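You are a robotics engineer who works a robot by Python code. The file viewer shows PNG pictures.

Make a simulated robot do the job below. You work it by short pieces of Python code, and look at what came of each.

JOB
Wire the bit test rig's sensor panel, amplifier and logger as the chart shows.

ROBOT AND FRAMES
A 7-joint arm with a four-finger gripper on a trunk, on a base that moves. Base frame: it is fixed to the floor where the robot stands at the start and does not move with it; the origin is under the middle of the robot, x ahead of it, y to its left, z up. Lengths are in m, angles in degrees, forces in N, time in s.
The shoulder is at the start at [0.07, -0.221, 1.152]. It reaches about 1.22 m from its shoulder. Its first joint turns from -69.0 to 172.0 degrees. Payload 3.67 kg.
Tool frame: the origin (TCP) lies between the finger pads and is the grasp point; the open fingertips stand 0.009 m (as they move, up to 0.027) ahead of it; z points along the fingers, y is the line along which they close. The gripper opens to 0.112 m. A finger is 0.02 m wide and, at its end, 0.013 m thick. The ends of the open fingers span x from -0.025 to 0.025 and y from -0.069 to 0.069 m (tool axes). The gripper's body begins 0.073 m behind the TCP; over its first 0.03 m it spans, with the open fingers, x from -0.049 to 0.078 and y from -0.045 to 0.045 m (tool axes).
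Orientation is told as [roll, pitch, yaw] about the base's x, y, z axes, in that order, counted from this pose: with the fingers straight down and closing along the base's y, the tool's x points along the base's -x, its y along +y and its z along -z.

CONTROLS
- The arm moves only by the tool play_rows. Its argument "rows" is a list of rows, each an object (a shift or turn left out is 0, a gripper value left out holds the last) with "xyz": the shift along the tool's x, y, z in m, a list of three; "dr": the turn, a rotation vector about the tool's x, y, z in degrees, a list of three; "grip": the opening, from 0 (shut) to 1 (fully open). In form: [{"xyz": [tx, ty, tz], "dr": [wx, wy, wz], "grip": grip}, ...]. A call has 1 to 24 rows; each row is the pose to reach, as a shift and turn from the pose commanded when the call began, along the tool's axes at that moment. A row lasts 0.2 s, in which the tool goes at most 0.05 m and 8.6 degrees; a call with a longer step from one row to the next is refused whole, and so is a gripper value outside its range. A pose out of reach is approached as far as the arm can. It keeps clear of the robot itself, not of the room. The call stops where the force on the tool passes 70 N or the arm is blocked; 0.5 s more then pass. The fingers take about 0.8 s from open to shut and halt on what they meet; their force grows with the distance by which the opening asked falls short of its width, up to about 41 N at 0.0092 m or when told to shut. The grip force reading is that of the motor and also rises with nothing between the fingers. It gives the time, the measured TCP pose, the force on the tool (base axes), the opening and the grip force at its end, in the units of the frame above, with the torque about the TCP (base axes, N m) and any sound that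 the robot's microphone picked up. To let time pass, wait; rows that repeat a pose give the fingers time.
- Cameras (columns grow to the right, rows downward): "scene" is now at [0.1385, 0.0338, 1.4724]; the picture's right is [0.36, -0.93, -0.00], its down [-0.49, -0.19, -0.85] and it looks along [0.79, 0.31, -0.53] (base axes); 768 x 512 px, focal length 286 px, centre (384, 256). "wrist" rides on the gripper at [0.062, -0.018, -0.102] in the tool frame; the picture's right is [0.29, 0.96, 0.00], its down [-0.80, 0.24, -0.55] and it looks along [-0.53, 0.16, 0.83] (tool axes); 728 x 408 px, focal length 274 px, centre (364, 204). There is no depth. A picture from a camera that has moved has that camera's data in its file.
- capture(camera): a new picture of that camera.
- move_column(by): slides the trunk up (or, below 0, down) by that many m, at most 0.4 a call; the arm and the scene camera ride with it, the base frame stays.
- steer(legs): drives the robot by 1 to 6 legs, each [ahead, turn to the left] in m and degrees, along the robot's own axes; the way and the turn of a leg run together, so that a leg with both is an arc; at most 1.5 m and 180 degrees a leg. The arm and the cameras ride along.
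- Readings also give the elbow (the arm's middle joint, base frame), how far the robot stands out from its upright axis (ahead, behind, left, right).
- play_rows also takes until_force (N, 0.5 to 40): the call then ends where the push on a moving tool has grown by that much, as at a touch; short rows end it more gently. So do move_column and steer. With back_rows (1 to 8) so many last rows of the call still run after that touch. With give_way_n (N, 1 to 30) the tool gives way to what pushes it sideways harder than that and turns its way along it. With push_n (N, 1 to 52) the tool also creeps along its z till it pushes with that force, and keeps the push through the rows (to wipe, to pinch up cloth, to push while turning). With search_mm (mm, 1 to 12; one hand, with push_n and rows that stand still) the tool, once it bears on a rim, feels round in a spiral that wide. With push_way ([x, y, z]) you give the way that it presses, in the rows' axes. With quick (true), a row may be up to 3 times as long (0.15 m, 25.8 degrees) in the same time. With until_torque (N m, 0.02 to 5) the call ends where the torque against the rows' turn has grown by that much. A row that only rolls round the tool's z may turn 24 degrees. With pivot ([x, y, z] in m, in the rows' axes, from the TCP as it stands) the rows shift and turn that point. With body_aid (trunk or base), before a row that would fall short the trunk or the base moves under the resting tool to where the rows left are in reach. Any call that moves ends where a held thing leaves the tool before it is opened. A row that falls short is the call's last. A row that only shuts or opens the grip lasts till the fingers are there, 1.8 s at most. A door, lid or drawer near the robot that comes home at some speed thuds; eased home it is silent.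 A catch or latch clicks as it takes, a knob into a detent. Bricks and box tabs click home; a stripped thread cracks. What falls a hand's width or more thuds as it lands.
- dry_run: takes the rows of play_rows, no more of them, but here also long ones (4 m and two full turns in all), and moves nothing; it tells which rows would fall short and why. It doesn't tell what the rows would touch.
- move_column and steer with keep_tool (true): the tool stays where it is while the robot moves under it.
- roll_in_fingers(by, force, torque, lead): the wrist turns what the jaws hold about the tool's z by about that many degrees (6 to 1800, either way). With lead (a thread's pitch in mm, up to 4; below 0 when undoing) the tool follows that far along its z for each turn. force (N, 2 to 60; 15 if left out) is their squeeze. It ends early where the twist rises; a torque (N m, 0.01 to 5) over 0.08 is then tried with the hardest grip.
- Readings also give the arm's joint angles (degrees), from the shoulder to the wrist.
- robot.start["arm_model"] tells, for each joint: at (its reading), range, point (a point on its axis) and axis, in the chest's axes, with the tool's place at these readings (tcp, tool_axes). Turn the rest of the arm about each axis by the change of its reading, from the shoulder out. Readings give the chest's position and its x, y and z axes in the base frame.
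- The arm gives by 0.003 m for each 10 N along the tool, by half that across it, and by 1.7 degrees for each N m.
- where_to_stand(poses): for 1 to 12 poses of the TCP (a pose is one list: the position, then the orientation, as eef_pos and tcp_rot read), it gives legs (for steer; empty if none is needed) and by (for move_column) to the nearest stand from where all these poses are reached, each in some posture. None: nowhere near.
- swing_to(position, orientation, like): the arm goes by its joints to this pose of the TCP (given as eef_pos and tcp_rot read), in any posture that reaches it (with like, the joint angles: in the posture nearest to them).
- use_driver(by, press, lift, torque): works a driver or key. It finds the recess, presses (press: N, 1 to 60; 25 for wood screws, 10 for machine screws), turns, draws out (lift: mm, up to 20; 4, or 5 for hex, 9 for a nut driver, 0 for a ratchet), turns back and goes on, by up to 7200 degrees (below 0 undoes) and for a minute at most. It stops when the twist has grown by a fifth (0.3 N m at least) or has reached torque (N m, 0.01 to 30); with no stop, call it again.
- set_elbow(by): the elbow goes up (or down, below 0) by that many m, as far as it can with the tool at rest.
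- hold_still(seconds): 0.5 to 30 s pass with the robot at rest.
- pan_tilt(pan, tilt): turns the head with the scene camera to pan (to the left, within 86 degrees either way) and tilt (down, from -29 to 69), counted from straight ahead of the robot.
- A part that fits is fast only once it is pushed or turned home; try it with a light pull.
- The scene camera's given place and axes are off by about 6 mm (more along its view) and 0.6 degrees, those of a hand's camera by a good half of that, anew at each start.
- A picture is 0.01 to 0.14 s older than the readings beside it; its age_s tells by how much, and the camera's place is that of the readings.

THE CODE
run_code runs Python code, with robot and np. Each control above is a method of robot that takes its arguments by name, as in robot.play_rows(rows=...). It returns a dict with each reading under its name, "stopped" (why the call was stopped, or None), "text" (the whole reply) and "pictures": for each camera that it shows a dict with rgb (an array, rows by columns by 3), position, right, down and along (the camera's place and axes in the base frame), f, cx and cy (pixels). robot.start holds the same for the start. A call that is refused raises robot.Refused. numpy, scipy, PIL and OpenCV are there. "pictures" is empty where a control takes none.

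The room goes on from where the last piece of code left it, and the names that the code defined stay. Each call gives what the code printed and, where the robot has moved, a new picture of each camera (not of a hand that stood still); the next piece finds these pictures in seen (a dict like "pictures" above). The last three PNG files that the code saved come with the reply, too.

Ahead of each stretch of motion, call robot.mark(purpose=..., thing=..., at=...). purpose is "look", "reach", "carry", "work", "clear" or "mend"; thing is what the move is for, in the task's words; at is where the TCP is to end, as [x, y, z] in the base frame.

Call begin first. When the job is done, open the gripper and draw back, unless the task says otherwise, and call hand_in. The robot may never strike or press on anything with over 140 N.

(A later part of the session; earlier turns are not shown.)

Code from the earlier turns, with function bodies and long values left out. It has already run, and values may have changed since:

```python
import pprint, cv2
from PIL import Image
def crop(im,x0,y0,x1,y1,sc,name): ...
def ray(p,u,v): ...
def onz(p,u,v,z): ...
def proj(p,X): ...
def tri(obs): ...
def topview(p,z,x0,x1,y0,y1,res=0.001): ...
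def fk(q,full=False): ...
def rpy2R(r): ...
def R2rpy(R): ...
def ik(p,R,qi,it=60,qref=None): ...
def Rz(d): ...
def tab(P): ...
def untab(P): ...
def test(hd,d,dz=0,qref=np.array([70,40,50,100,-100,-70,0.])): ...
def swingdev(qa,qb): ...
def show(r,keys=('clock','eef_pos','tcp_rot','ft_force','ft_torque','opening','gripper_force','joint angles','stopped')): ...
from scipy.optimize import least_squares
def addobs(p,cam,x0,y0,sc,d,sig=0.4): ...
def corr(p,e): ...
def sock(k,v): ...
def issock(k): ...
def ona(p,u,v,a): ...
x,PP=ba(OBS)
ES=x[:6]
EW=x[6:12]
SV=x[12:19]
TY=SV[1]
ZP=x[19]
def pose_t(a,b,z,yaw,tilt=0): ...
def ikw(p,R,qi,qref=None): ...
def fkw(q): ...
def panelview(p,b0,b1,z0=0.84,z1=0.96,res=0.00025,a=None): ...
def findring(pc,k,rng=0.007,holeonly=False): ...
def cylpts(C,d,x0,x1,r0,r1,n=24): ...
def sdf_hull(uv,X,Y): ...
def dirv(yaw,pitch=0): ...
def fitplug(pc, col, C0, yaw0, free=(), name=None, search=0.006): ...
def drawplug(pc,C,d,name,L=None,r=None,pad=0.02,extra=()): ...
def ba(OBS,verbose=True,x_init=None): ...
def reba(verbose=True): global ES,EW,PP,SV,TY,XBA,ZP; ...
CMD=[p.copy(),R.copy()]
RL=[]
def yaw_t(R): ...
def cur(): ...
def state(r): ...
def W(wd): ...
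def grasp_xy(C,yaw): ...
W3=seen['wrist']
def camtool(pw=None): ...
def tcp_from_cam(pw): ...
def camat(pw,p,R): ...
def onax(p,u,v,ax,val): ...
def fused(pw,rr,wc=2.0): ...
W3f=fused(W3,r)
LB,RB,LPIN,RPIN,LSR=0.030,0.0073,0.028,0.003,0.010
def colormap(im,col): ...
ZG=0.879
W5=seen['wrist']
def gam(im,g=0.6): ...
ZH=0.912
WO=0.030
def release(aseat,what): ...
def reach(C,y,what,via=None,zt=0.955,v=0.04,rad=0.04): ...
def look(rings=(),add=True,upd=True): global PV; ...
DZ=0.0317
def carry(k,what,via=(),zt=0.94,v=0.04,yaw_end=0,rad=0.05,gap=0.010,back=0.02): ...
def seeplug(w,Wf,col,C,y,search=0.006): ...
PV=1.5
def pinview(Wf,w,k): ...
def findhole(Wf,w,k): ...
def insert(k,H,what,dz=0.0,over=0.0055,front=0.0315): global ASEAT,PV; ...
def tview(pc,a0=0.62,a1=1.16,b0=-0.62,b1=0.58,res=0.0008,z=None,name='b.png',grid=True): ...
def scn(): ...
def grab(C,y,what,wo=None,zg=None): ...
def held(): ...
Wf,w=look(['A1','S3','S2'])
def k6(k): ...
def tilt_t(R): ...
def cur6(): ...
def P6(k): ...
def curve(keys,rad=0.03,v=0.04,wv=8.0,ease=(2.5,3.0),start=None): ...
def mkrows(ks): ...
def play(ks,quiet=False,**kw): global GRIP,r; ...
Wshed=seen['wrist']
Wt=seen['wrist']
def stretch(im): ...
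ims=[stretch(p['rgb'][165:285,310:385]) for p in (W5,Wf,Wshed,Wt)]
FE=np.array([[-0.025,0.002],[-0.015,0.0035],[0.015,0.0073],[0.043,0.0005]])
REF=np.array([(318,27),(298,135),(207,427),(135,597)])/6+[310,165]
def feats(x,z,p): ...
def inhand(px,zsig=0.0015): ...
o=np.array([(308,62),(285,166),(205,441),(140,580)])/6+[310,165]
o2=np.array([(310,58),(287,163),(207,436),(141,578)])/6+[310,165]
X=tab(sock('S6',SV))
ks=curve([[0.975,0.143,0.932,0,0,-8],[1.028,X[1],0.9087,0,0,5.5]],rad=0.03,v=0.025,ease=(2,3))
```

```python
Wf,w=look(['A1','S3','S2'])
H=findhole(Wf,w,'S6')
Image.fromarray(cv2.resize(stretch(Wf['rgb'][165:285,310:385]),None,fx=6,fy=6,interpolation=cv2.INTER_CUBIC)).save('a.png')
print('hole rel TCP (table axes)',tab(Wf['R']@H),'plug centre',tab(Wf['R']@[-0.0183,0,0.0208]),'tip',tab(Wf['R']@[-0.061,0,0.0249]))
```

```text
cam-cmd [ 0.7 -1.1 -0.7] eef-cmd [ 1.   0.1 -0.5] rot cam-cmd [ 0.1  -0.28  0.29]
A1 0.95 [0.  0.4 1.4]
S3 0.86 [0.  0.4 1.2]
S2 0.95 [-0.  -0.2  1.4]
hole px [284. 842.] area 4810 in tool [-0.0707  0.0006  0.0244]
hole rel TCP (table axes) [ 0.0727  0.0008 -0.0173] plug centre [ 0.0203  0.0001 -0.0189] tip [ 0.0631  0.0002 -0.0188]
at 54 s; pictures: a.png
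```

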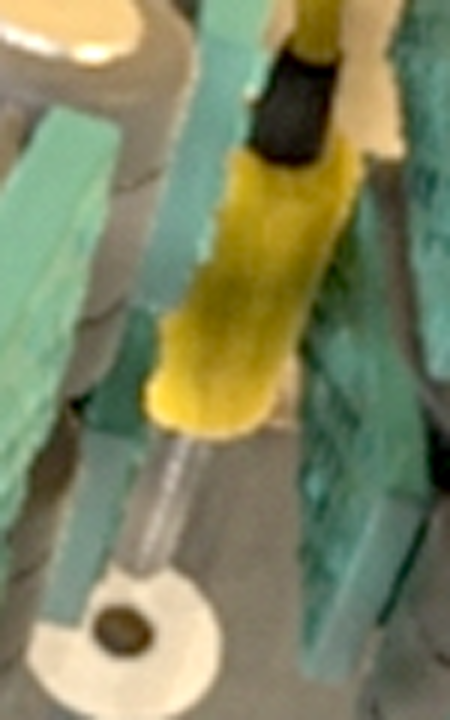

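```python
def insert(k,Hw,what,dz=0.0,over=0.0045,front=0.0318,db=0.0):
    # Hw: hole from the TCP in table axes; front: the body's front face ahead of the TCP
    global PV,ASEAT
    c0=cur6();tg=c0.copy();tg[1]+=Hw[1]+db;tg[2]+=dz;ASEAT=c0[0]+Hw[0]-front
    As=list(np.linspace(c0[0],ASEAT-0.011,8)[1:])+list(np.linspace(ASEAT-0.011,ASEAT+over,7)[1:])
    ks=[np.r_[a_,tg[1:]] for a_ in As]
    robot.mark(purpose='work',thing=what,at=[float(v) for v in untab([ASEAT,tg[1],tg[2]])])
    rr=play(ks,until_force=26);PV+=0.5
    pw=robot.capture(camera='wrist')['pictures']['wrist'];Image.fromarray(cv2.resize(stretch(pw['rgb'][165:285,310:385]),None,fx=5,fy=5,interpolation=cv2.INTER_CUBIC)).save('a.png')
    return rr
def release(aseat,what):
    k=cur6();k[0]=aseat;k2=k.copy();k2[4]=W(WO)
    robot.mark(purpose='clear',thing=what,at=[float(v) for v in untab(k[:3]+[-0.01,0,0.035])])
    return play([k,k2],quiet=True)
r=insert('S6',tab(Wf['R']@H),'push the yellow plug into SENSOR SHOCK',dz=0.001,front=0.0353,db=-0.0002)
```

```text
t 56.4 tcp [1.0669 0.149  0.9095] yaw 0.0 tilt [5.5 0. ] err mm [-3.3  0.1  0. ] F [-13.2  -2.2   0.9] T [-0.05  0.1  -0.12] open 0.0145 gf 41.1 q [109.5, 32.6, 62.3, 106.9, -84.2, -69.0, 83.2] elb [ 0.94 -0.29  1.29] stopped None
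   > joints allow a turn about the tool's z of: [90.0, -250.0]
   > heard: snap
at 56 s; pictures: scene, wrist, a.png
```

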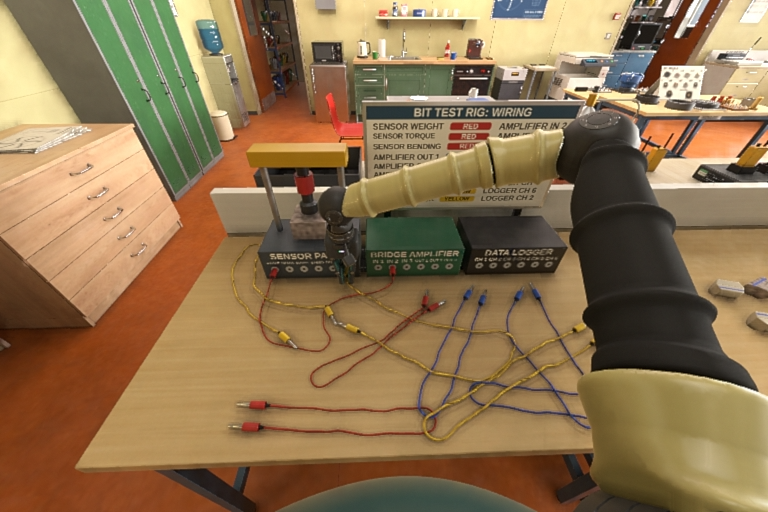

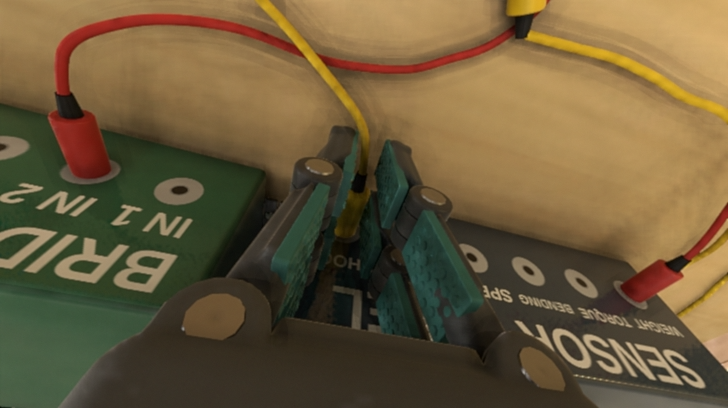

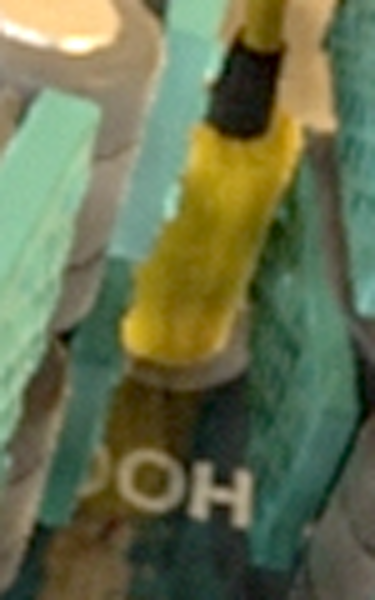

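```python
tview(scn(),name='b.png')
tview(corr(fused(Wshed,RL[-5]) if False else Wshed,EW),0.88,1.06,0.08,0.30,0.0002,name='a.png')
tview(scn(),0.85,1.1,-0.2,0.05,0.0003,name='c.png')
```

```text
at 56 s; pictures: b.png, a.png, c.png
```

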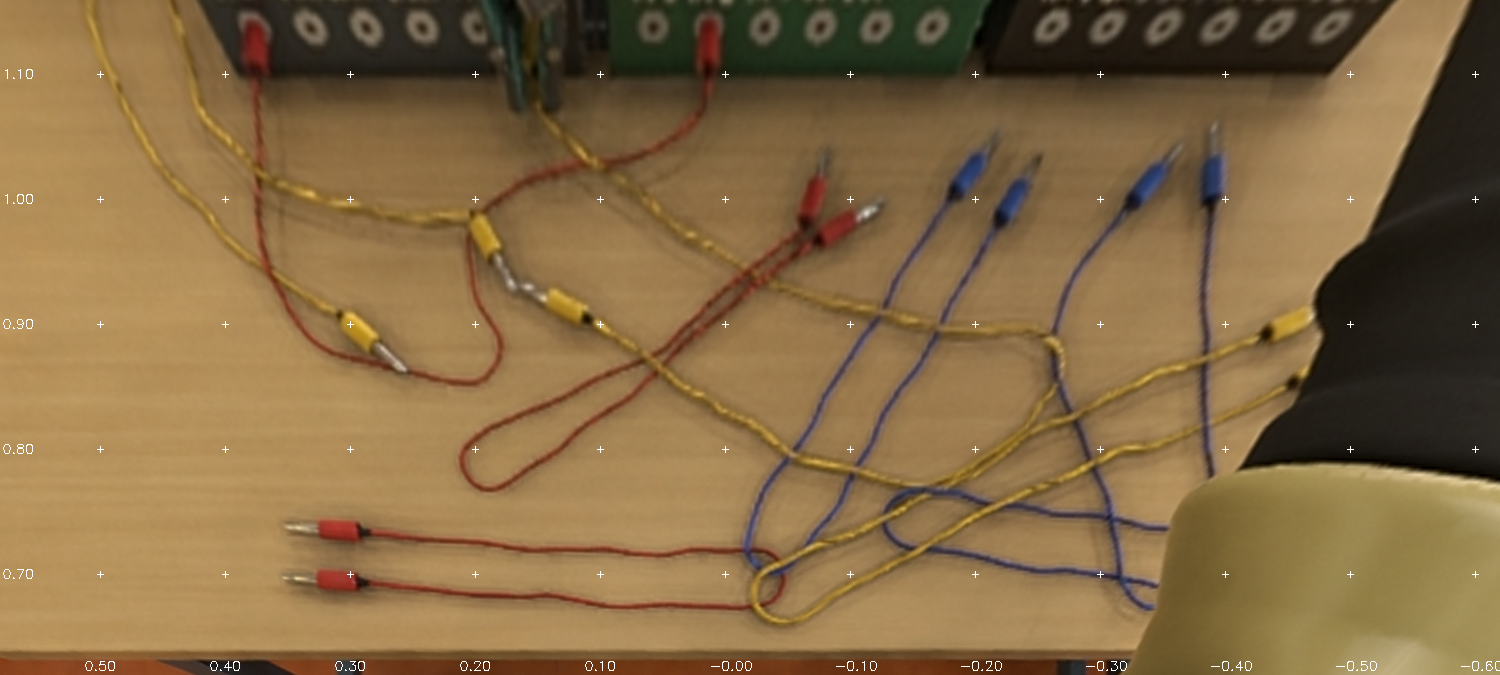

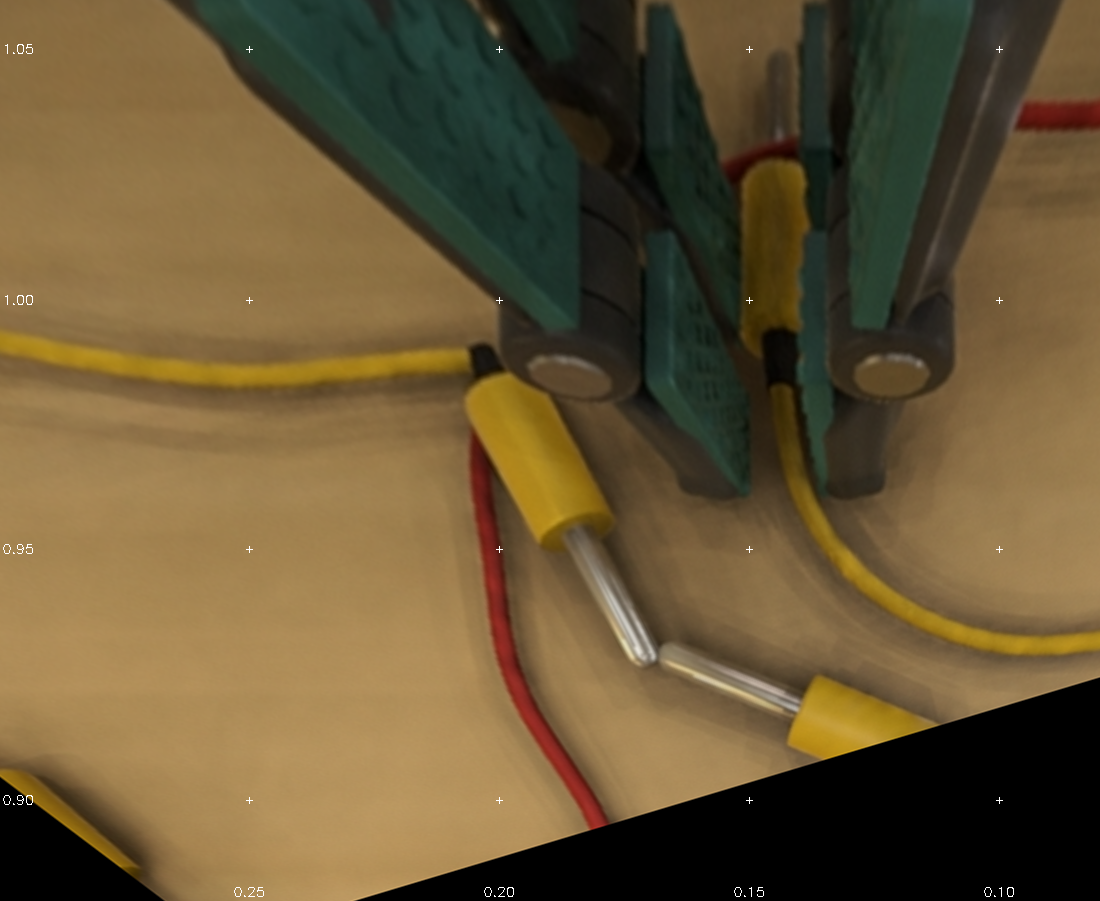

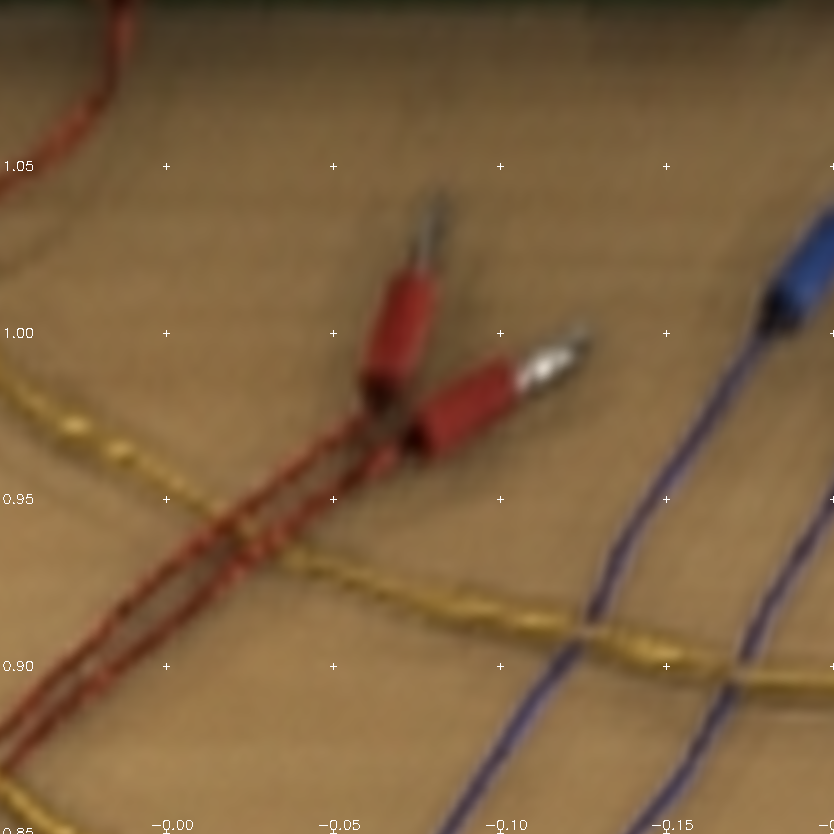

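```python
C,y,o=fitplug(corr(Wf,EW),'Y',untab([0.968,0.192,ZP+0.0015]),-150,name='b.png');print(tab(C),y)
WY1=Wf
def reach(C,y,what,via=None,zt=0.955,v=0.04,rad=0.04,zh=None,tilt=0):
    g=grasp_xy(C,y);c0=cur6()
    up=[c0[0]-0.006,c0[1],zt,c0[3],W(WO),c0[5]]
    keys=[up]+(via or [])+[[g[0],g[1],zt-0.005,y,W(WO),tilt],[g[0],g[1],zh or ZH,y,W(WO),tilt]]
    kw={};ks=curve(keys,rad=[0.022]+[rad]*len(via or [])+[0.035],v=v,ease=(2,2.5))
    if len(ks)>24:
        for wv in np.arange(8.5,16,0.5):
            ks=curve(keys,rad=[0.022]+[rad]*len(via or [])+[0.035],v=v,wv=wv,ease=(2,2.5));kw={'quick':True}
            if len(ks)<=24:break
    robot.mark(purpose='reach',thing=what,at=[float(v) for v in untab([g[0],g[1],ZG])])
    print(len(ks),'rows',kw)
    return play(ks,**kw)
y=y+360 if y<0 else y
release(ASEAT-0.0005,'yellow plug in SENSOR SHOCK')
r=reach(C,y,'second yellow lead, first plug',via=[[1.0,0.18,0.955,95,W(WO),0]],zh=0.918)
```

```text
b.png x0,y0,sc 412 0 4
[0.9677 0.1917 0.8593] -151.40082780957857
24 rows {'quick': True}
t 62.5 tcp [0.9836 0.1985 0.9187] yaw -151.2 tilt [ 0.3 -0.1] err mm [ 1.3 -1.1  0.7] F [-0.8 -0.4 -1.2] T [-0.02 -0.04  0.01] open 0.0302 gf 0.2 q [101.5, 30.9, 74.9, 111.4, -84.3, -78.0, -117.1] elb [ 0.96 -0.27  1.24] stopped None
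   > joints allow a turn about the tool's z of: [290.0, -50.0]
at 62 s; pictures: scene, wrist, b.png
```

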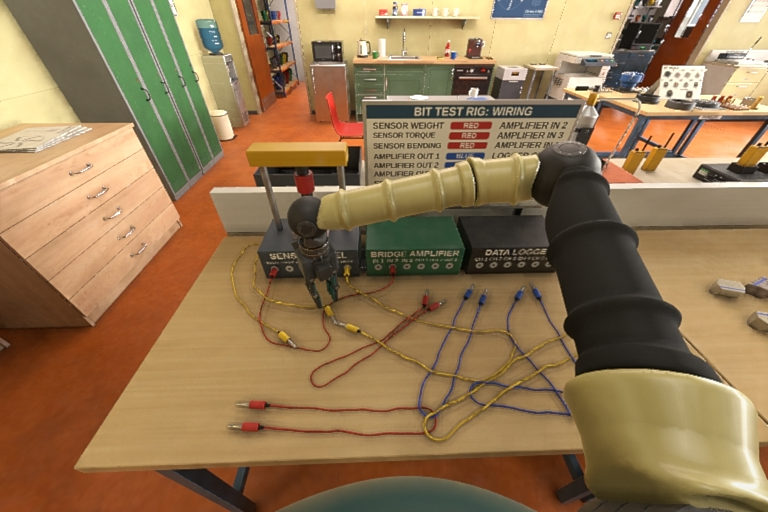

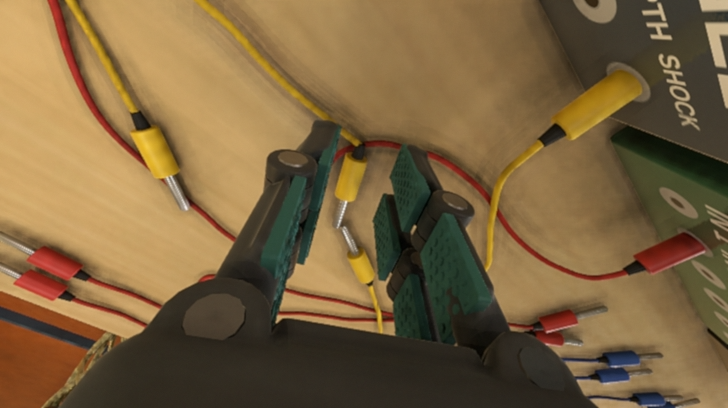

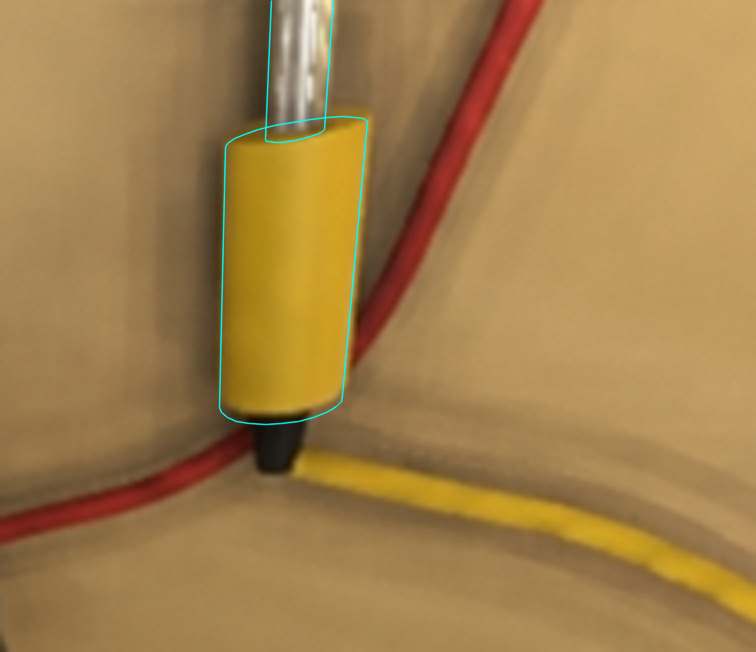

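```python
Wf,w=look([])
def plugres(pc,col,C0,yaw0):
    uv=proj(pc,cylpts(C0,dirv(yaw0+TY),-LB/2-0.006,LB/2+0.006,0.012,0.012));H,W_=pc['rgb'].shape[:2]
    x0,y0=np.maximum(uv.min(0).astype(int),0);x1,y1=np.minimum(uv.max(0).astype(int)+1,[W_,H])
    A=colormap(pc['rgb'][y0:y1,x0:x1],col);Y,X=np.mgrid[y0:y1,x0:x1]+0.5
    def res(C,d):
        sb=sdf_hull(proj(pc,cylpts(C,d,-LB/2,LB/2,RB,RB)),X,Y);ss=sdf_hull(proj(pc,cylpts(C,d,-LB/2-LSR,-LB/2,0.002,0.004)),X,Y)
        m=1/(1+np.exp(np.clip(sb/0.55,-30,30)));wt=1/(1+np.exp(np.clip(-(ss-1.0)/0.5,-30,30)))
        if (pc['position']-C)@d>0: wt=np.maximum(wt,m)
        return ((m-A)*wt).ravel()
    return res
def fitmulti(pcs,col,C0,yaw0,p0=0):
    rs=[plugres(pc,col,C0,yaw0) for pc in pcs]
    def res(v):
        C=C0+v[:3]/1000;d=dirv(yaw0+v[3]+TY,p0+v[4]);return np.concatenate([f(C,d) for f in rs])
    f=least_squares(res,np.zeros(5)+0.01,loss='soft_l1',f_scale=0.3,jac=lambda v:np.stack([(res(v+e*0.05)-res(v-e*0.05))/0.1 for e in np.eye(5)],1))
    return C0+f.x[:3]/1000,yaw0+f.x[3],p0+f.x[4]
C2,y2,p2=fitmulti([w,corr(WY1,EW)],'Y',C,y);print(tab(C2),y2,p2)
print([ (tab(q[0]),q[1],q[2]) for q in [fitmulti([w,corr(Wshed,EW)],'Y',C,y)]])
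drawplug(w,C2,dirv(y2+TY,p2),'a.png');drawplug(corr(WY1,EW),C2,dirv(y2+TY,p2),'b.png');drawplug(corr(Wshed,EW),C2,dirv(y2+TY,p2),'c.png')
```

```text
cam-cmd [ 0.4  0.4 -0.8] eef-cmd [ 1.3 -1.1  0.7] rot cam-cmd [-0.11 -0.22  0.25]
[0.9672 0.1922 0.8571] 206.3375181033365 -9.850955753322857
[(array([0.9668, 0.1914, 0.8555]), np.float64(209.8264616807211), np.float64(4.171258778521638))]
a.png x0,y0,sc 293 104 5
b.png x0,y0,sc 416 0 4
c.png x0,y0,sc 390 15 3
at 62 s; pictures: a.png, b.png, c.png
```

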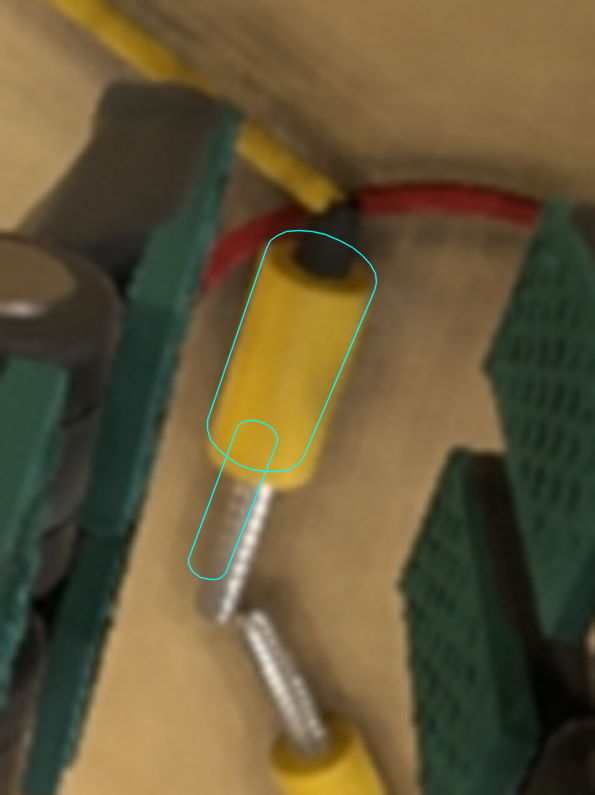

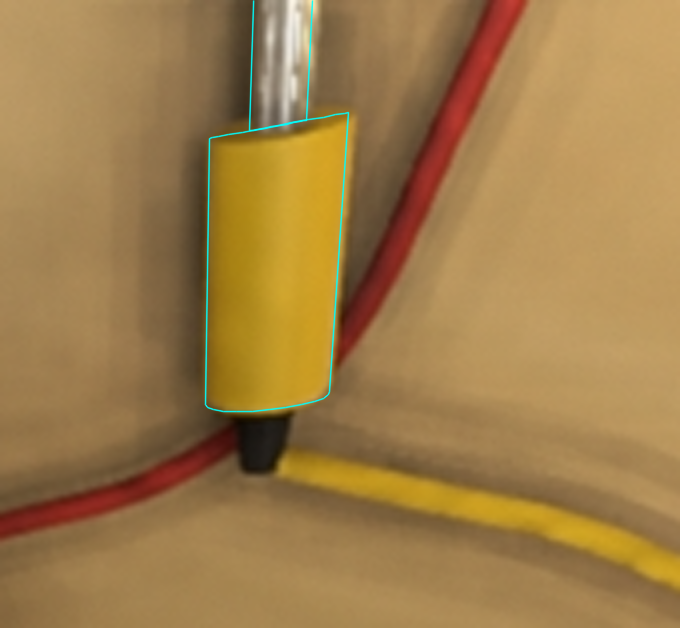

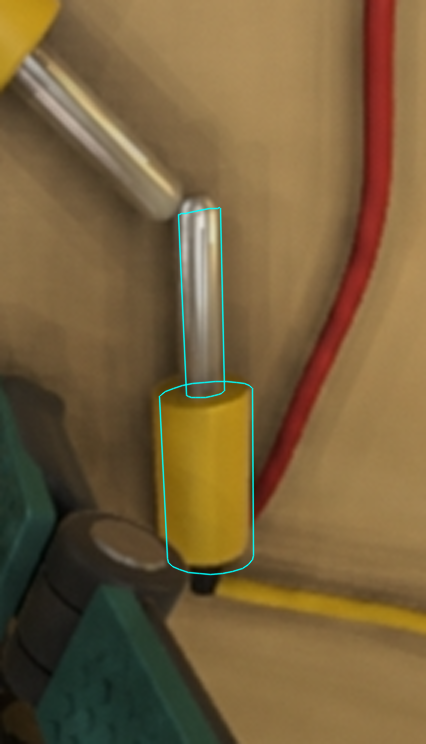

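```python
def wfeats(pc,C,yaw,p):
    d=dirv(yaw+TY,p);u=dirv(yaw+TY,p+90)
    return proj(pc,C+np.outer(FE[:,0],d)+np.outer(FE[:,1],u))
def marks(pc,px,C0,y0,bias=0,level=False):
    def un(v):
        p=0 if level else v[3]
        return np.r_[C0[:2]+v[:2]/1000,ZP+0.015*np.sin(np.radians(np.hypot(p,0.3)-0.3))],y0+v[2],p
    f=least_squares(lambda v:np.r_[((wfeats(pc,*un(v))+bias-px)/[0.6,0.4]).ravel(),v[3]/20],np.zeros(4)+0.01)
    C,y,p=un(f.x);print('marks',tab(C),'yaw %.1f pitch %.1f'%(y,p),np.round(f.fun,1));return C,y,p
w3=corr(W3f,EW);px3=np.array([(588,205),(566,290),(505,511),(450,647)])/5+[250,100]
C3,y3,o=fitplug(w3,'R',np.r_[PP['R2a'][:2],ZP],-62);print(tab(C3),y3)
BIAS=px3-wfeats(w3,C3,y3,0);print(BIAS)
px=np.array([(342,208),(322,277),(262,490),(214,620)])/5+[293,104]
marks(w,px,C,y,BIAS);marks(w,px,C,y,BIAS,True)
Image.fromarray(cv2.resize(np.hstack([stretch(p['rgb'][125:245,315:385]) for p in (W3,Wf)]),None,fx=8,fy=8,interpolation=cv2.INTER_CUBIC)).save('a.png')
```

```text
[1.029  0.2918 0.8578] -61.493317732709514
[[ 0.5755  0.1854]
 [ 0.7453  0.9424]
 [ 0.945   1.492 ]
 [-1.0432  2.5797]]
marks [0.9666 0.1915 0.8582] yaw 209.2 pitch -1.7 [ 0.1 -3.1 -0.2  2.8  0.5  1.  -0.6 -0.5 -0.1]
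marks [0.9665 0.1913 0.8578] yaw 208.8 pitch 0.0 [ 0.6 -4.   0.2  2.   0.4  1.2 -1.3  1.9  0. ]
at 62 s; pictures: a.png
```

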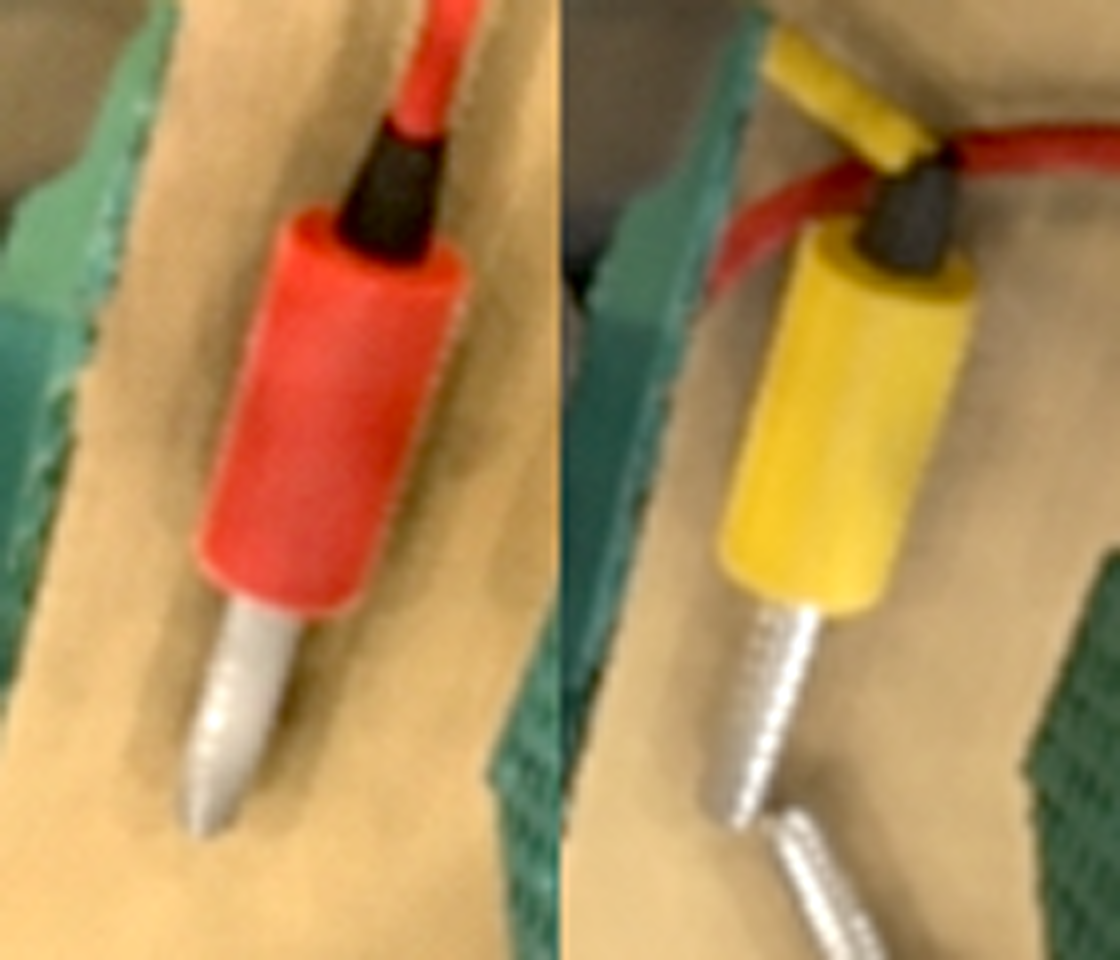

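```python
C,y,p=marks(w,px,C,y,BIAS,True);C=C+CMD[0]-Wf['tcp']
def carry(k,what,via=(),zt=0.94,v=0.04,yaw0=None,rad=0.05,gap=0.010,back=0.02,tilt=0,dz=0,first=None):
    c0=cur6();X=tab(sock(k,SV));z=c0[2]+DZ+dz;a=SV[0]-0.0595-gap
    if yaw0 is not None:c0[3]=yaw0
    keys=[first or [c0[0],c0[1],zt,c0[3],0]]+[list(q)+[0] for q in via]+[[a-back,X[1],max(z+0.008,zt-0.01),0,0,tilt],[a,X[1],z,0,0,tilt]]
    kw={};rads=[0.035]+[rad]*len(via)+[0.04]
    ks=curve(keys,rad=rads,v=v,ease=(2,3))
    if 24<len(ks):
        for wv in np.arange(8.5,13.1,0.5):
            k2=curve(keys,rad=rads,v=v,wv=wv,ease=(2,3))
            if len(k2)<=24:ks=k2;kw={'quick':True};break
    tips=np.array([q[:3]+dirv(q[3])*0.061 for q in ks]);print(len(ks),'rows',kw,'tip nearest to panel',round(SV[0]-tips[:,0].max(),4))
    assert tips[:,0].max()<SV[0]-0.005
    robot.mark(purpose='carry',thing=what,at=[float(v) for v in untab([SV[0]-0.0315,X[1],z])])
    return play(ks,**kw)
r=grab(C,y,'second yellow lead, first plug',wo=0.025,zg=ZG+0.0015)
Wg=robot.capture(camera='wrist')['pictures']['wrist']
Image.fromarray(cv2.resize(np.hstack([stretch(p['rgb'][165:285,310:385]) for p in (W5,Wg)]),None,fx=6,fy=6,interpolation=cv2.INTER_CUBIC)).save('a.png')
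```

```text
marks [0.9665 0.1913 0.8578] yaw 208.8 pitch 0.0 [ 0.6 -4.   0.2  2.   0.4  1.2 -1.3  1.9  0. ]
t 65.0 tcp [0.9796 0.1978 0.8803] yaw -151.2 tilt [0.  0.1] err mm [-1.2 -1.5 -0.2] F [ 0.  -0.4  3.3] T [-0.03  0.    0.01] open 0.0151 gf 40.9 q [98.6, 30.8, 73.8, 111.5, -87.4, -76.2, -116.3] elb [ 0.97 -0.27  1.22] stopped None
   > mean force: [-0.18, -0.21, 3.57]
   > joints allow a turn about the tool's z of: [290.0, -50.0]
at 65 s; pictures: scene, wrist, a.png
```

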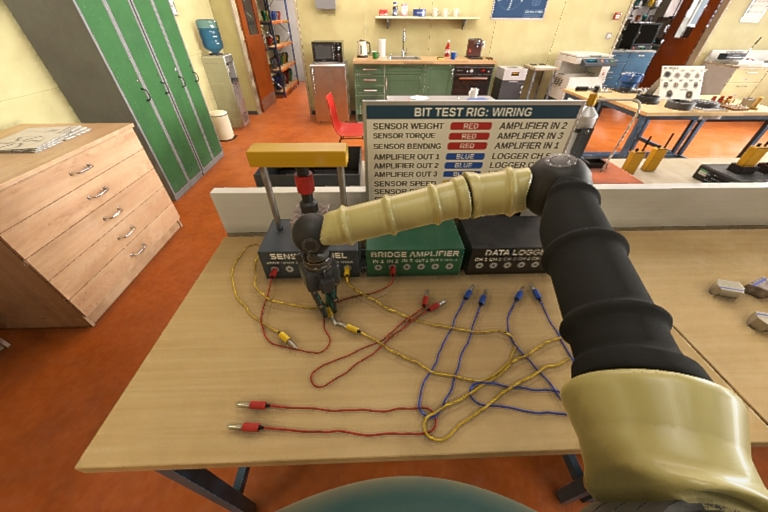

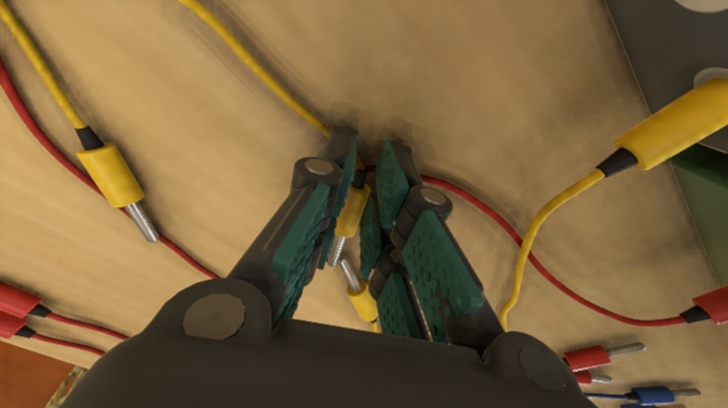

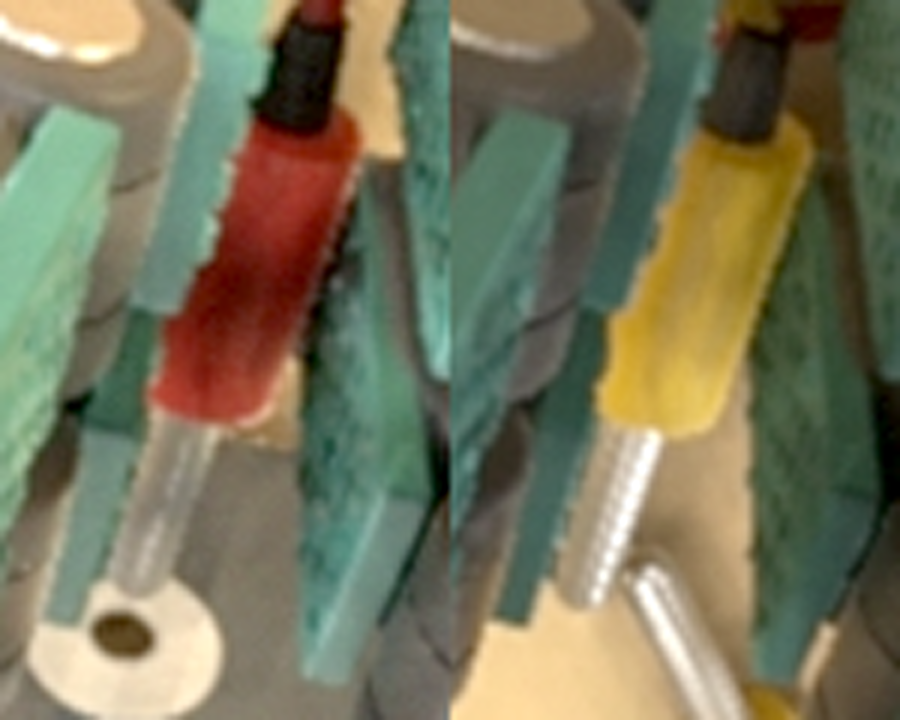

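```python
def inhand(px,z0=0.0212,zsig=0.0012):
    o=np.array(px,float)/6+[310,165];b=REF-feats(-0.0168,0.0212,0)
    f=least_squares(lambda v:np.r_[((feats(v[0]/1000,v[1]/1000,v[2])+b-o)/[0.8,0.4]).ravel(),(v[1]/1000-z0)/zsig],[-16.8,21.2,0])
    x,z,p=f.x;print('x,z,pitch',f.x,'res',np.round(f.fun,1),'tip',x-43*np.cos(np.radians(p)),z-43*np.sin(np.radians(p)))
    return x/1000,z/1000,p
inhand([(313,35),(294,144),(205,436),(133,608)],0.023)
r=carry('S4','yellow plug to SENSOR SPEED',yaw0=209,first=[0.98,0.205,0.955,200,0],via=[[0.975,0.25,0.96,100]],zt=0.945,gap=0.012,dz=0.0005)
```

```text
x,z,pitch [-18.5035  22.1303   1.32  ] res [-0.1  0.4 -0.2 -0.4 -0.3 -0.4 -0.3  0.1 -0.7] tip -61.492043296731694 21.139754490671486
24 rows {'quick': True} tip nearest to panel 0.0105
t 70.3 tcp [1.0301 0.2324 0.9121] yaw 0.3 tilt [ 0.1 -0.2] err mm [ 0.4 -0.2 -0.6] F [-0.1  0.3  0.2] T [ 0.02 -0.02  0.01] open 0.0151 gf 40.5 q [109.7, 23.5, 62.6, 102.8, -75.6, -68.1, 84.9] elb [ 0.95 -0.21  1.3 ] stopped None
   > joints allow a turn about the tool's z of: [90.0, -260.0]
at 70 s; pictures: scene, wrist
```

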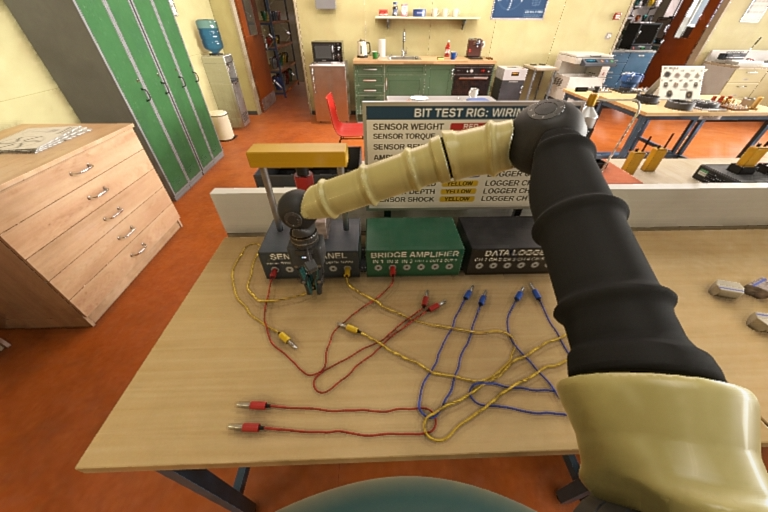

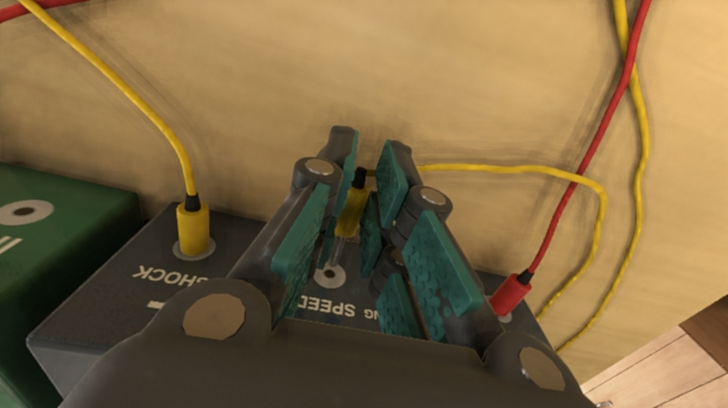

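```python
def pre(k,rings):
    Wf,w=look(rings);H=findhole(Wf,w,k);Hw=tab(Wf['R']@H);print('hole from TCP',Hw)
    Image.fromarray(cv2.resize(np.hstack([stretch(p['rgb'][165:295,310:385]) for p in (W5,Wf)]),None,fx=6,fy=6,interpolation=cv2.INTER_CUBIC)).save('b.png')
    return Wf,w,Hw
Wf,w,Hw=pre('S4',['A1'])
```

```text
cam-cmd [-1.3 -0.5  0.2] eef-cmd [ 0.4 -0.2 -0.6] rot cam-cmd [-0.07 -0.14  0.33]
A1 0.79 [0.  1.4 0.2]
hole px [277. 871.] area 4530 in tool [-0.0717  0.0004  0.0222]
hole from TCP [ 0.0717  0.0006 -0.0221]
at 70 s; pictures: b.png
```

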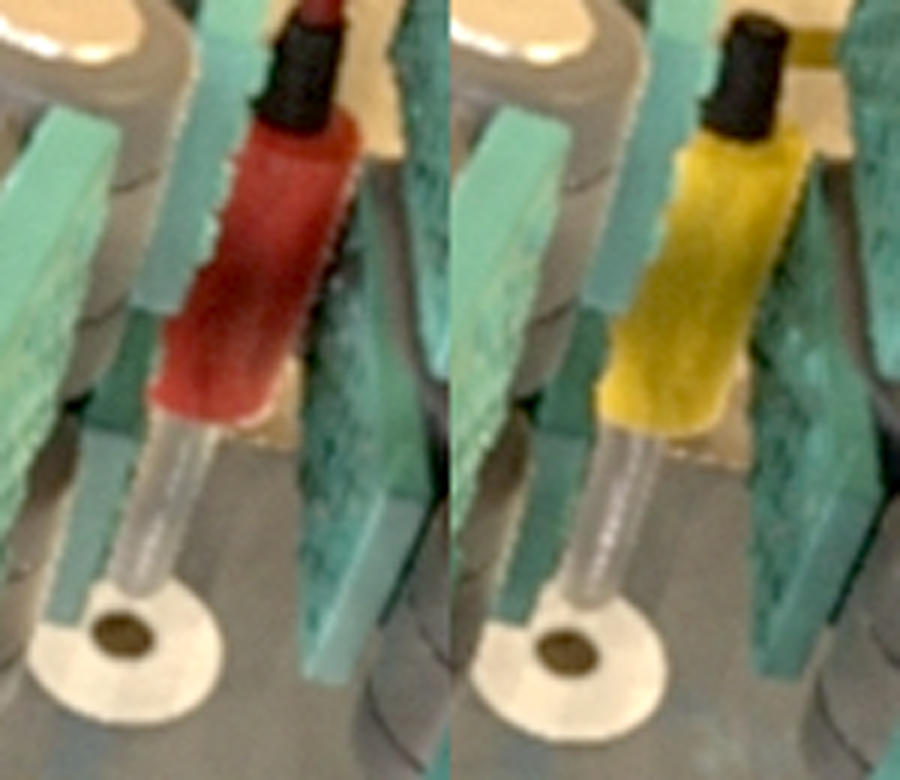

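```python
r=insert('S4',Hw,'push the yellow plug into SENSOR SPEED',dz=0.0,front=0.0333,db=-0.0002)
tview(corr(robot.capture(camera='scene')['pictures']['scene'],ES),name='b.png')
```

```text
t 73.3 tcp [1.0697 0.2319 0.9123] yaw -0.1 tilt [-0.7 -0.1] err mm [-2.7 -0.9 -0.3] F [-13.2  -1.1   1.1] T [-0.02  0.44 -0.05] open 0.0143 gf 40.5 q [108.6, 22.8, 62.7, 96.8, -73.5, -69.3, 79.8] elb [ 0.96 -0.2   1.3 ] stopped None
   > joints allow a turn about the tool's z of: [140.0, -250.0]
   > heard: snap
at 73 s; pictures: scene, wrist, a.png, b.png
```

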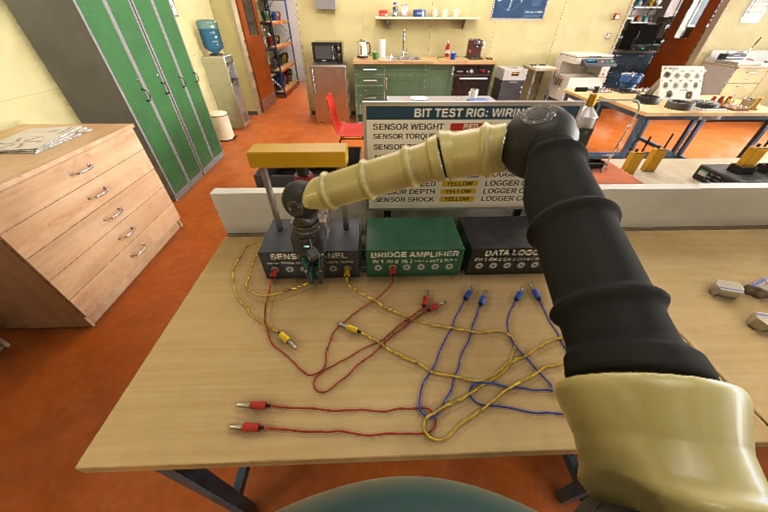

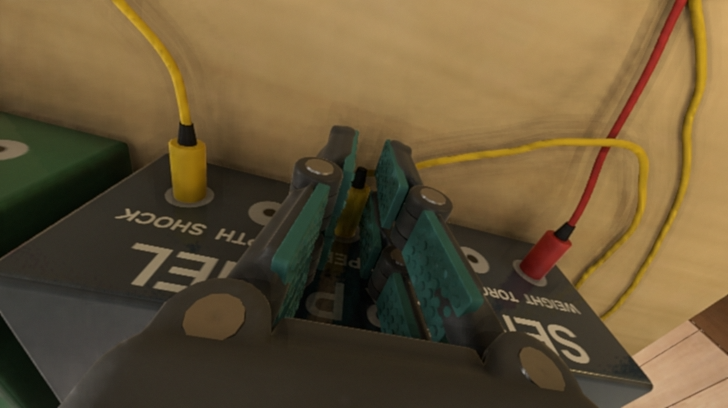

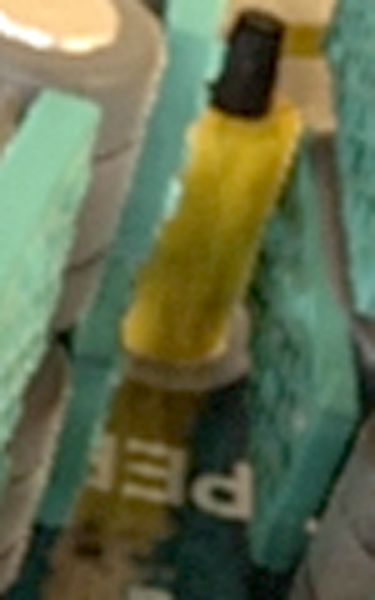

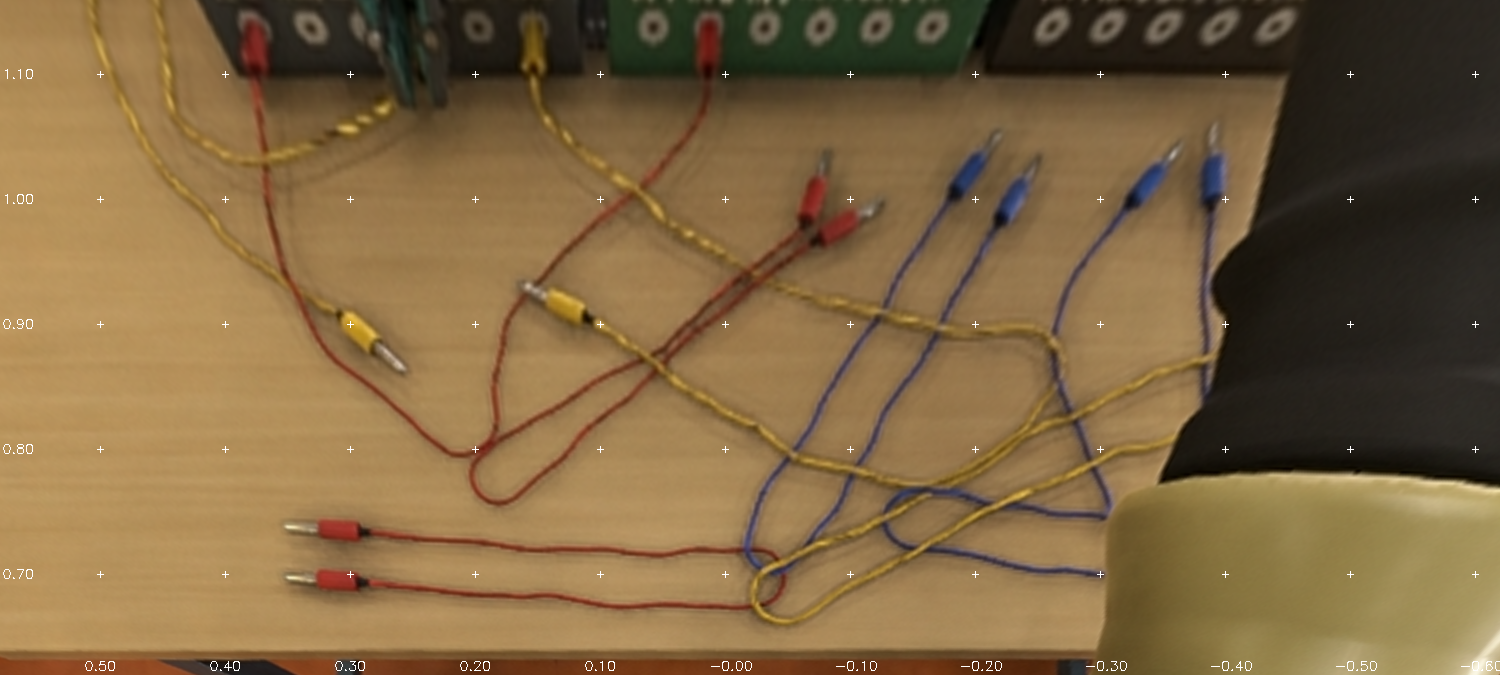

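```python
C=untab([0.915,0.128,ZP]);y=68
release(ASEAT-0.0005,'yellow plug in SENSOR SPEED')
r=reach(C,y,'yellow lead from SHOCK, second plug')
```

```text
12 rows {}
t 77.0 tcp [0.909  0.1118 0.912 ] yaw 67.8 tilt [0.2 0.1] err mm [ 0.2 -0.9  0. ] F [ 0.1 -0.4 -0.7] T [ 0.01 -0.    0.03] open 0.0302 gf 0.1 q [110.6, 38.5, 64.0, 126.7, -84.4, -70.4, 28.7] elb [ 0.92 -0.34  1.29] stopped None
   > joints allow a turn about the tool's z of: [140.0, -200.0]
at 77 s; pictures: scene, wrist
```

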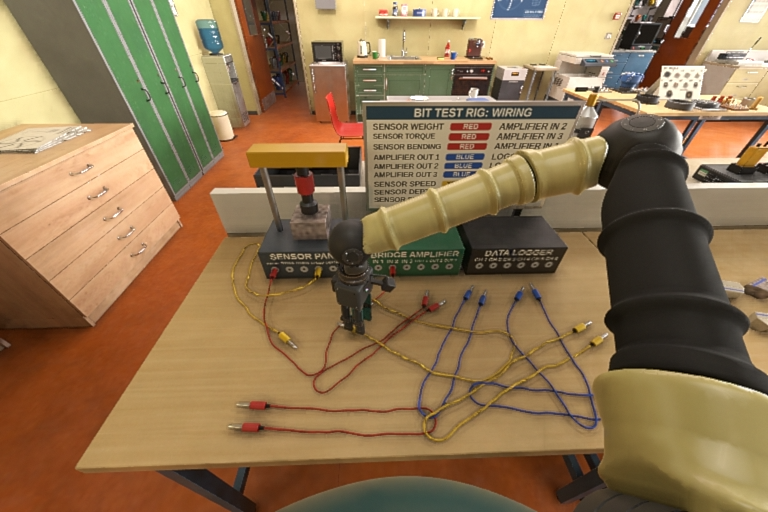

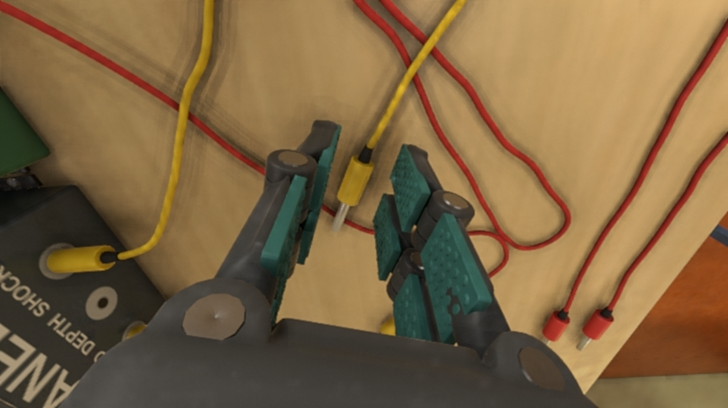

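```python
def colormap(im,col):
    f=im.astype(np.float32)+1;R_,G_,B_=f[...,0],f[...,1],f[...,2];S=R_+G_+B_
    if col=='R':return np.clip(((R_-G_)/S-0.19)/0.22,0,1)
    if col=='B':return np.clip(((B_-R_)/S+0.15)/0.45,0,1)
    return np.clip(((G_-B_)-0.6*(R_-G_))/S/0.07-0.115/0.07,0,1)
def hov(col,C,y,rings=()):
    Wf,w=look(rings);C,y=seeplug(w,Wf,col,C,y)
    Image.fromarray(cv2.resize(np.hstack([stretch(p['rgb'][105:255,305:405]) for p in (W3,Wf)]),None,fx=6,fy=6,interpolation=cv2.INTER_CUBIC)).save('b.png')
    return Wf,w,C,y
Wf,w,C,y=hov('Y',C,y)
Image.fromarray(cv2.resize((colormap(Wf['rgb'],'Y')[105:255,305:405]*255).astype(np.uint8),None,fx=4,fy=4)).save('c.png')
```

```text
cam-cmd [-2.2 -1.9  0.5] eef-cmd [ 0.2 -0.9  0. ] rot cam-cmd [ 0.1  -0.15 -0.09]
a.png x0,y0,sc 289 108 4
plug [0.913  0.1279 0.8578] 62.9 shift mm [-2.  -0.1  0. ] in tool [-0.0167  0.0016  0.0544]
at 77 s; pictures: a.png, b.png, c.png
```

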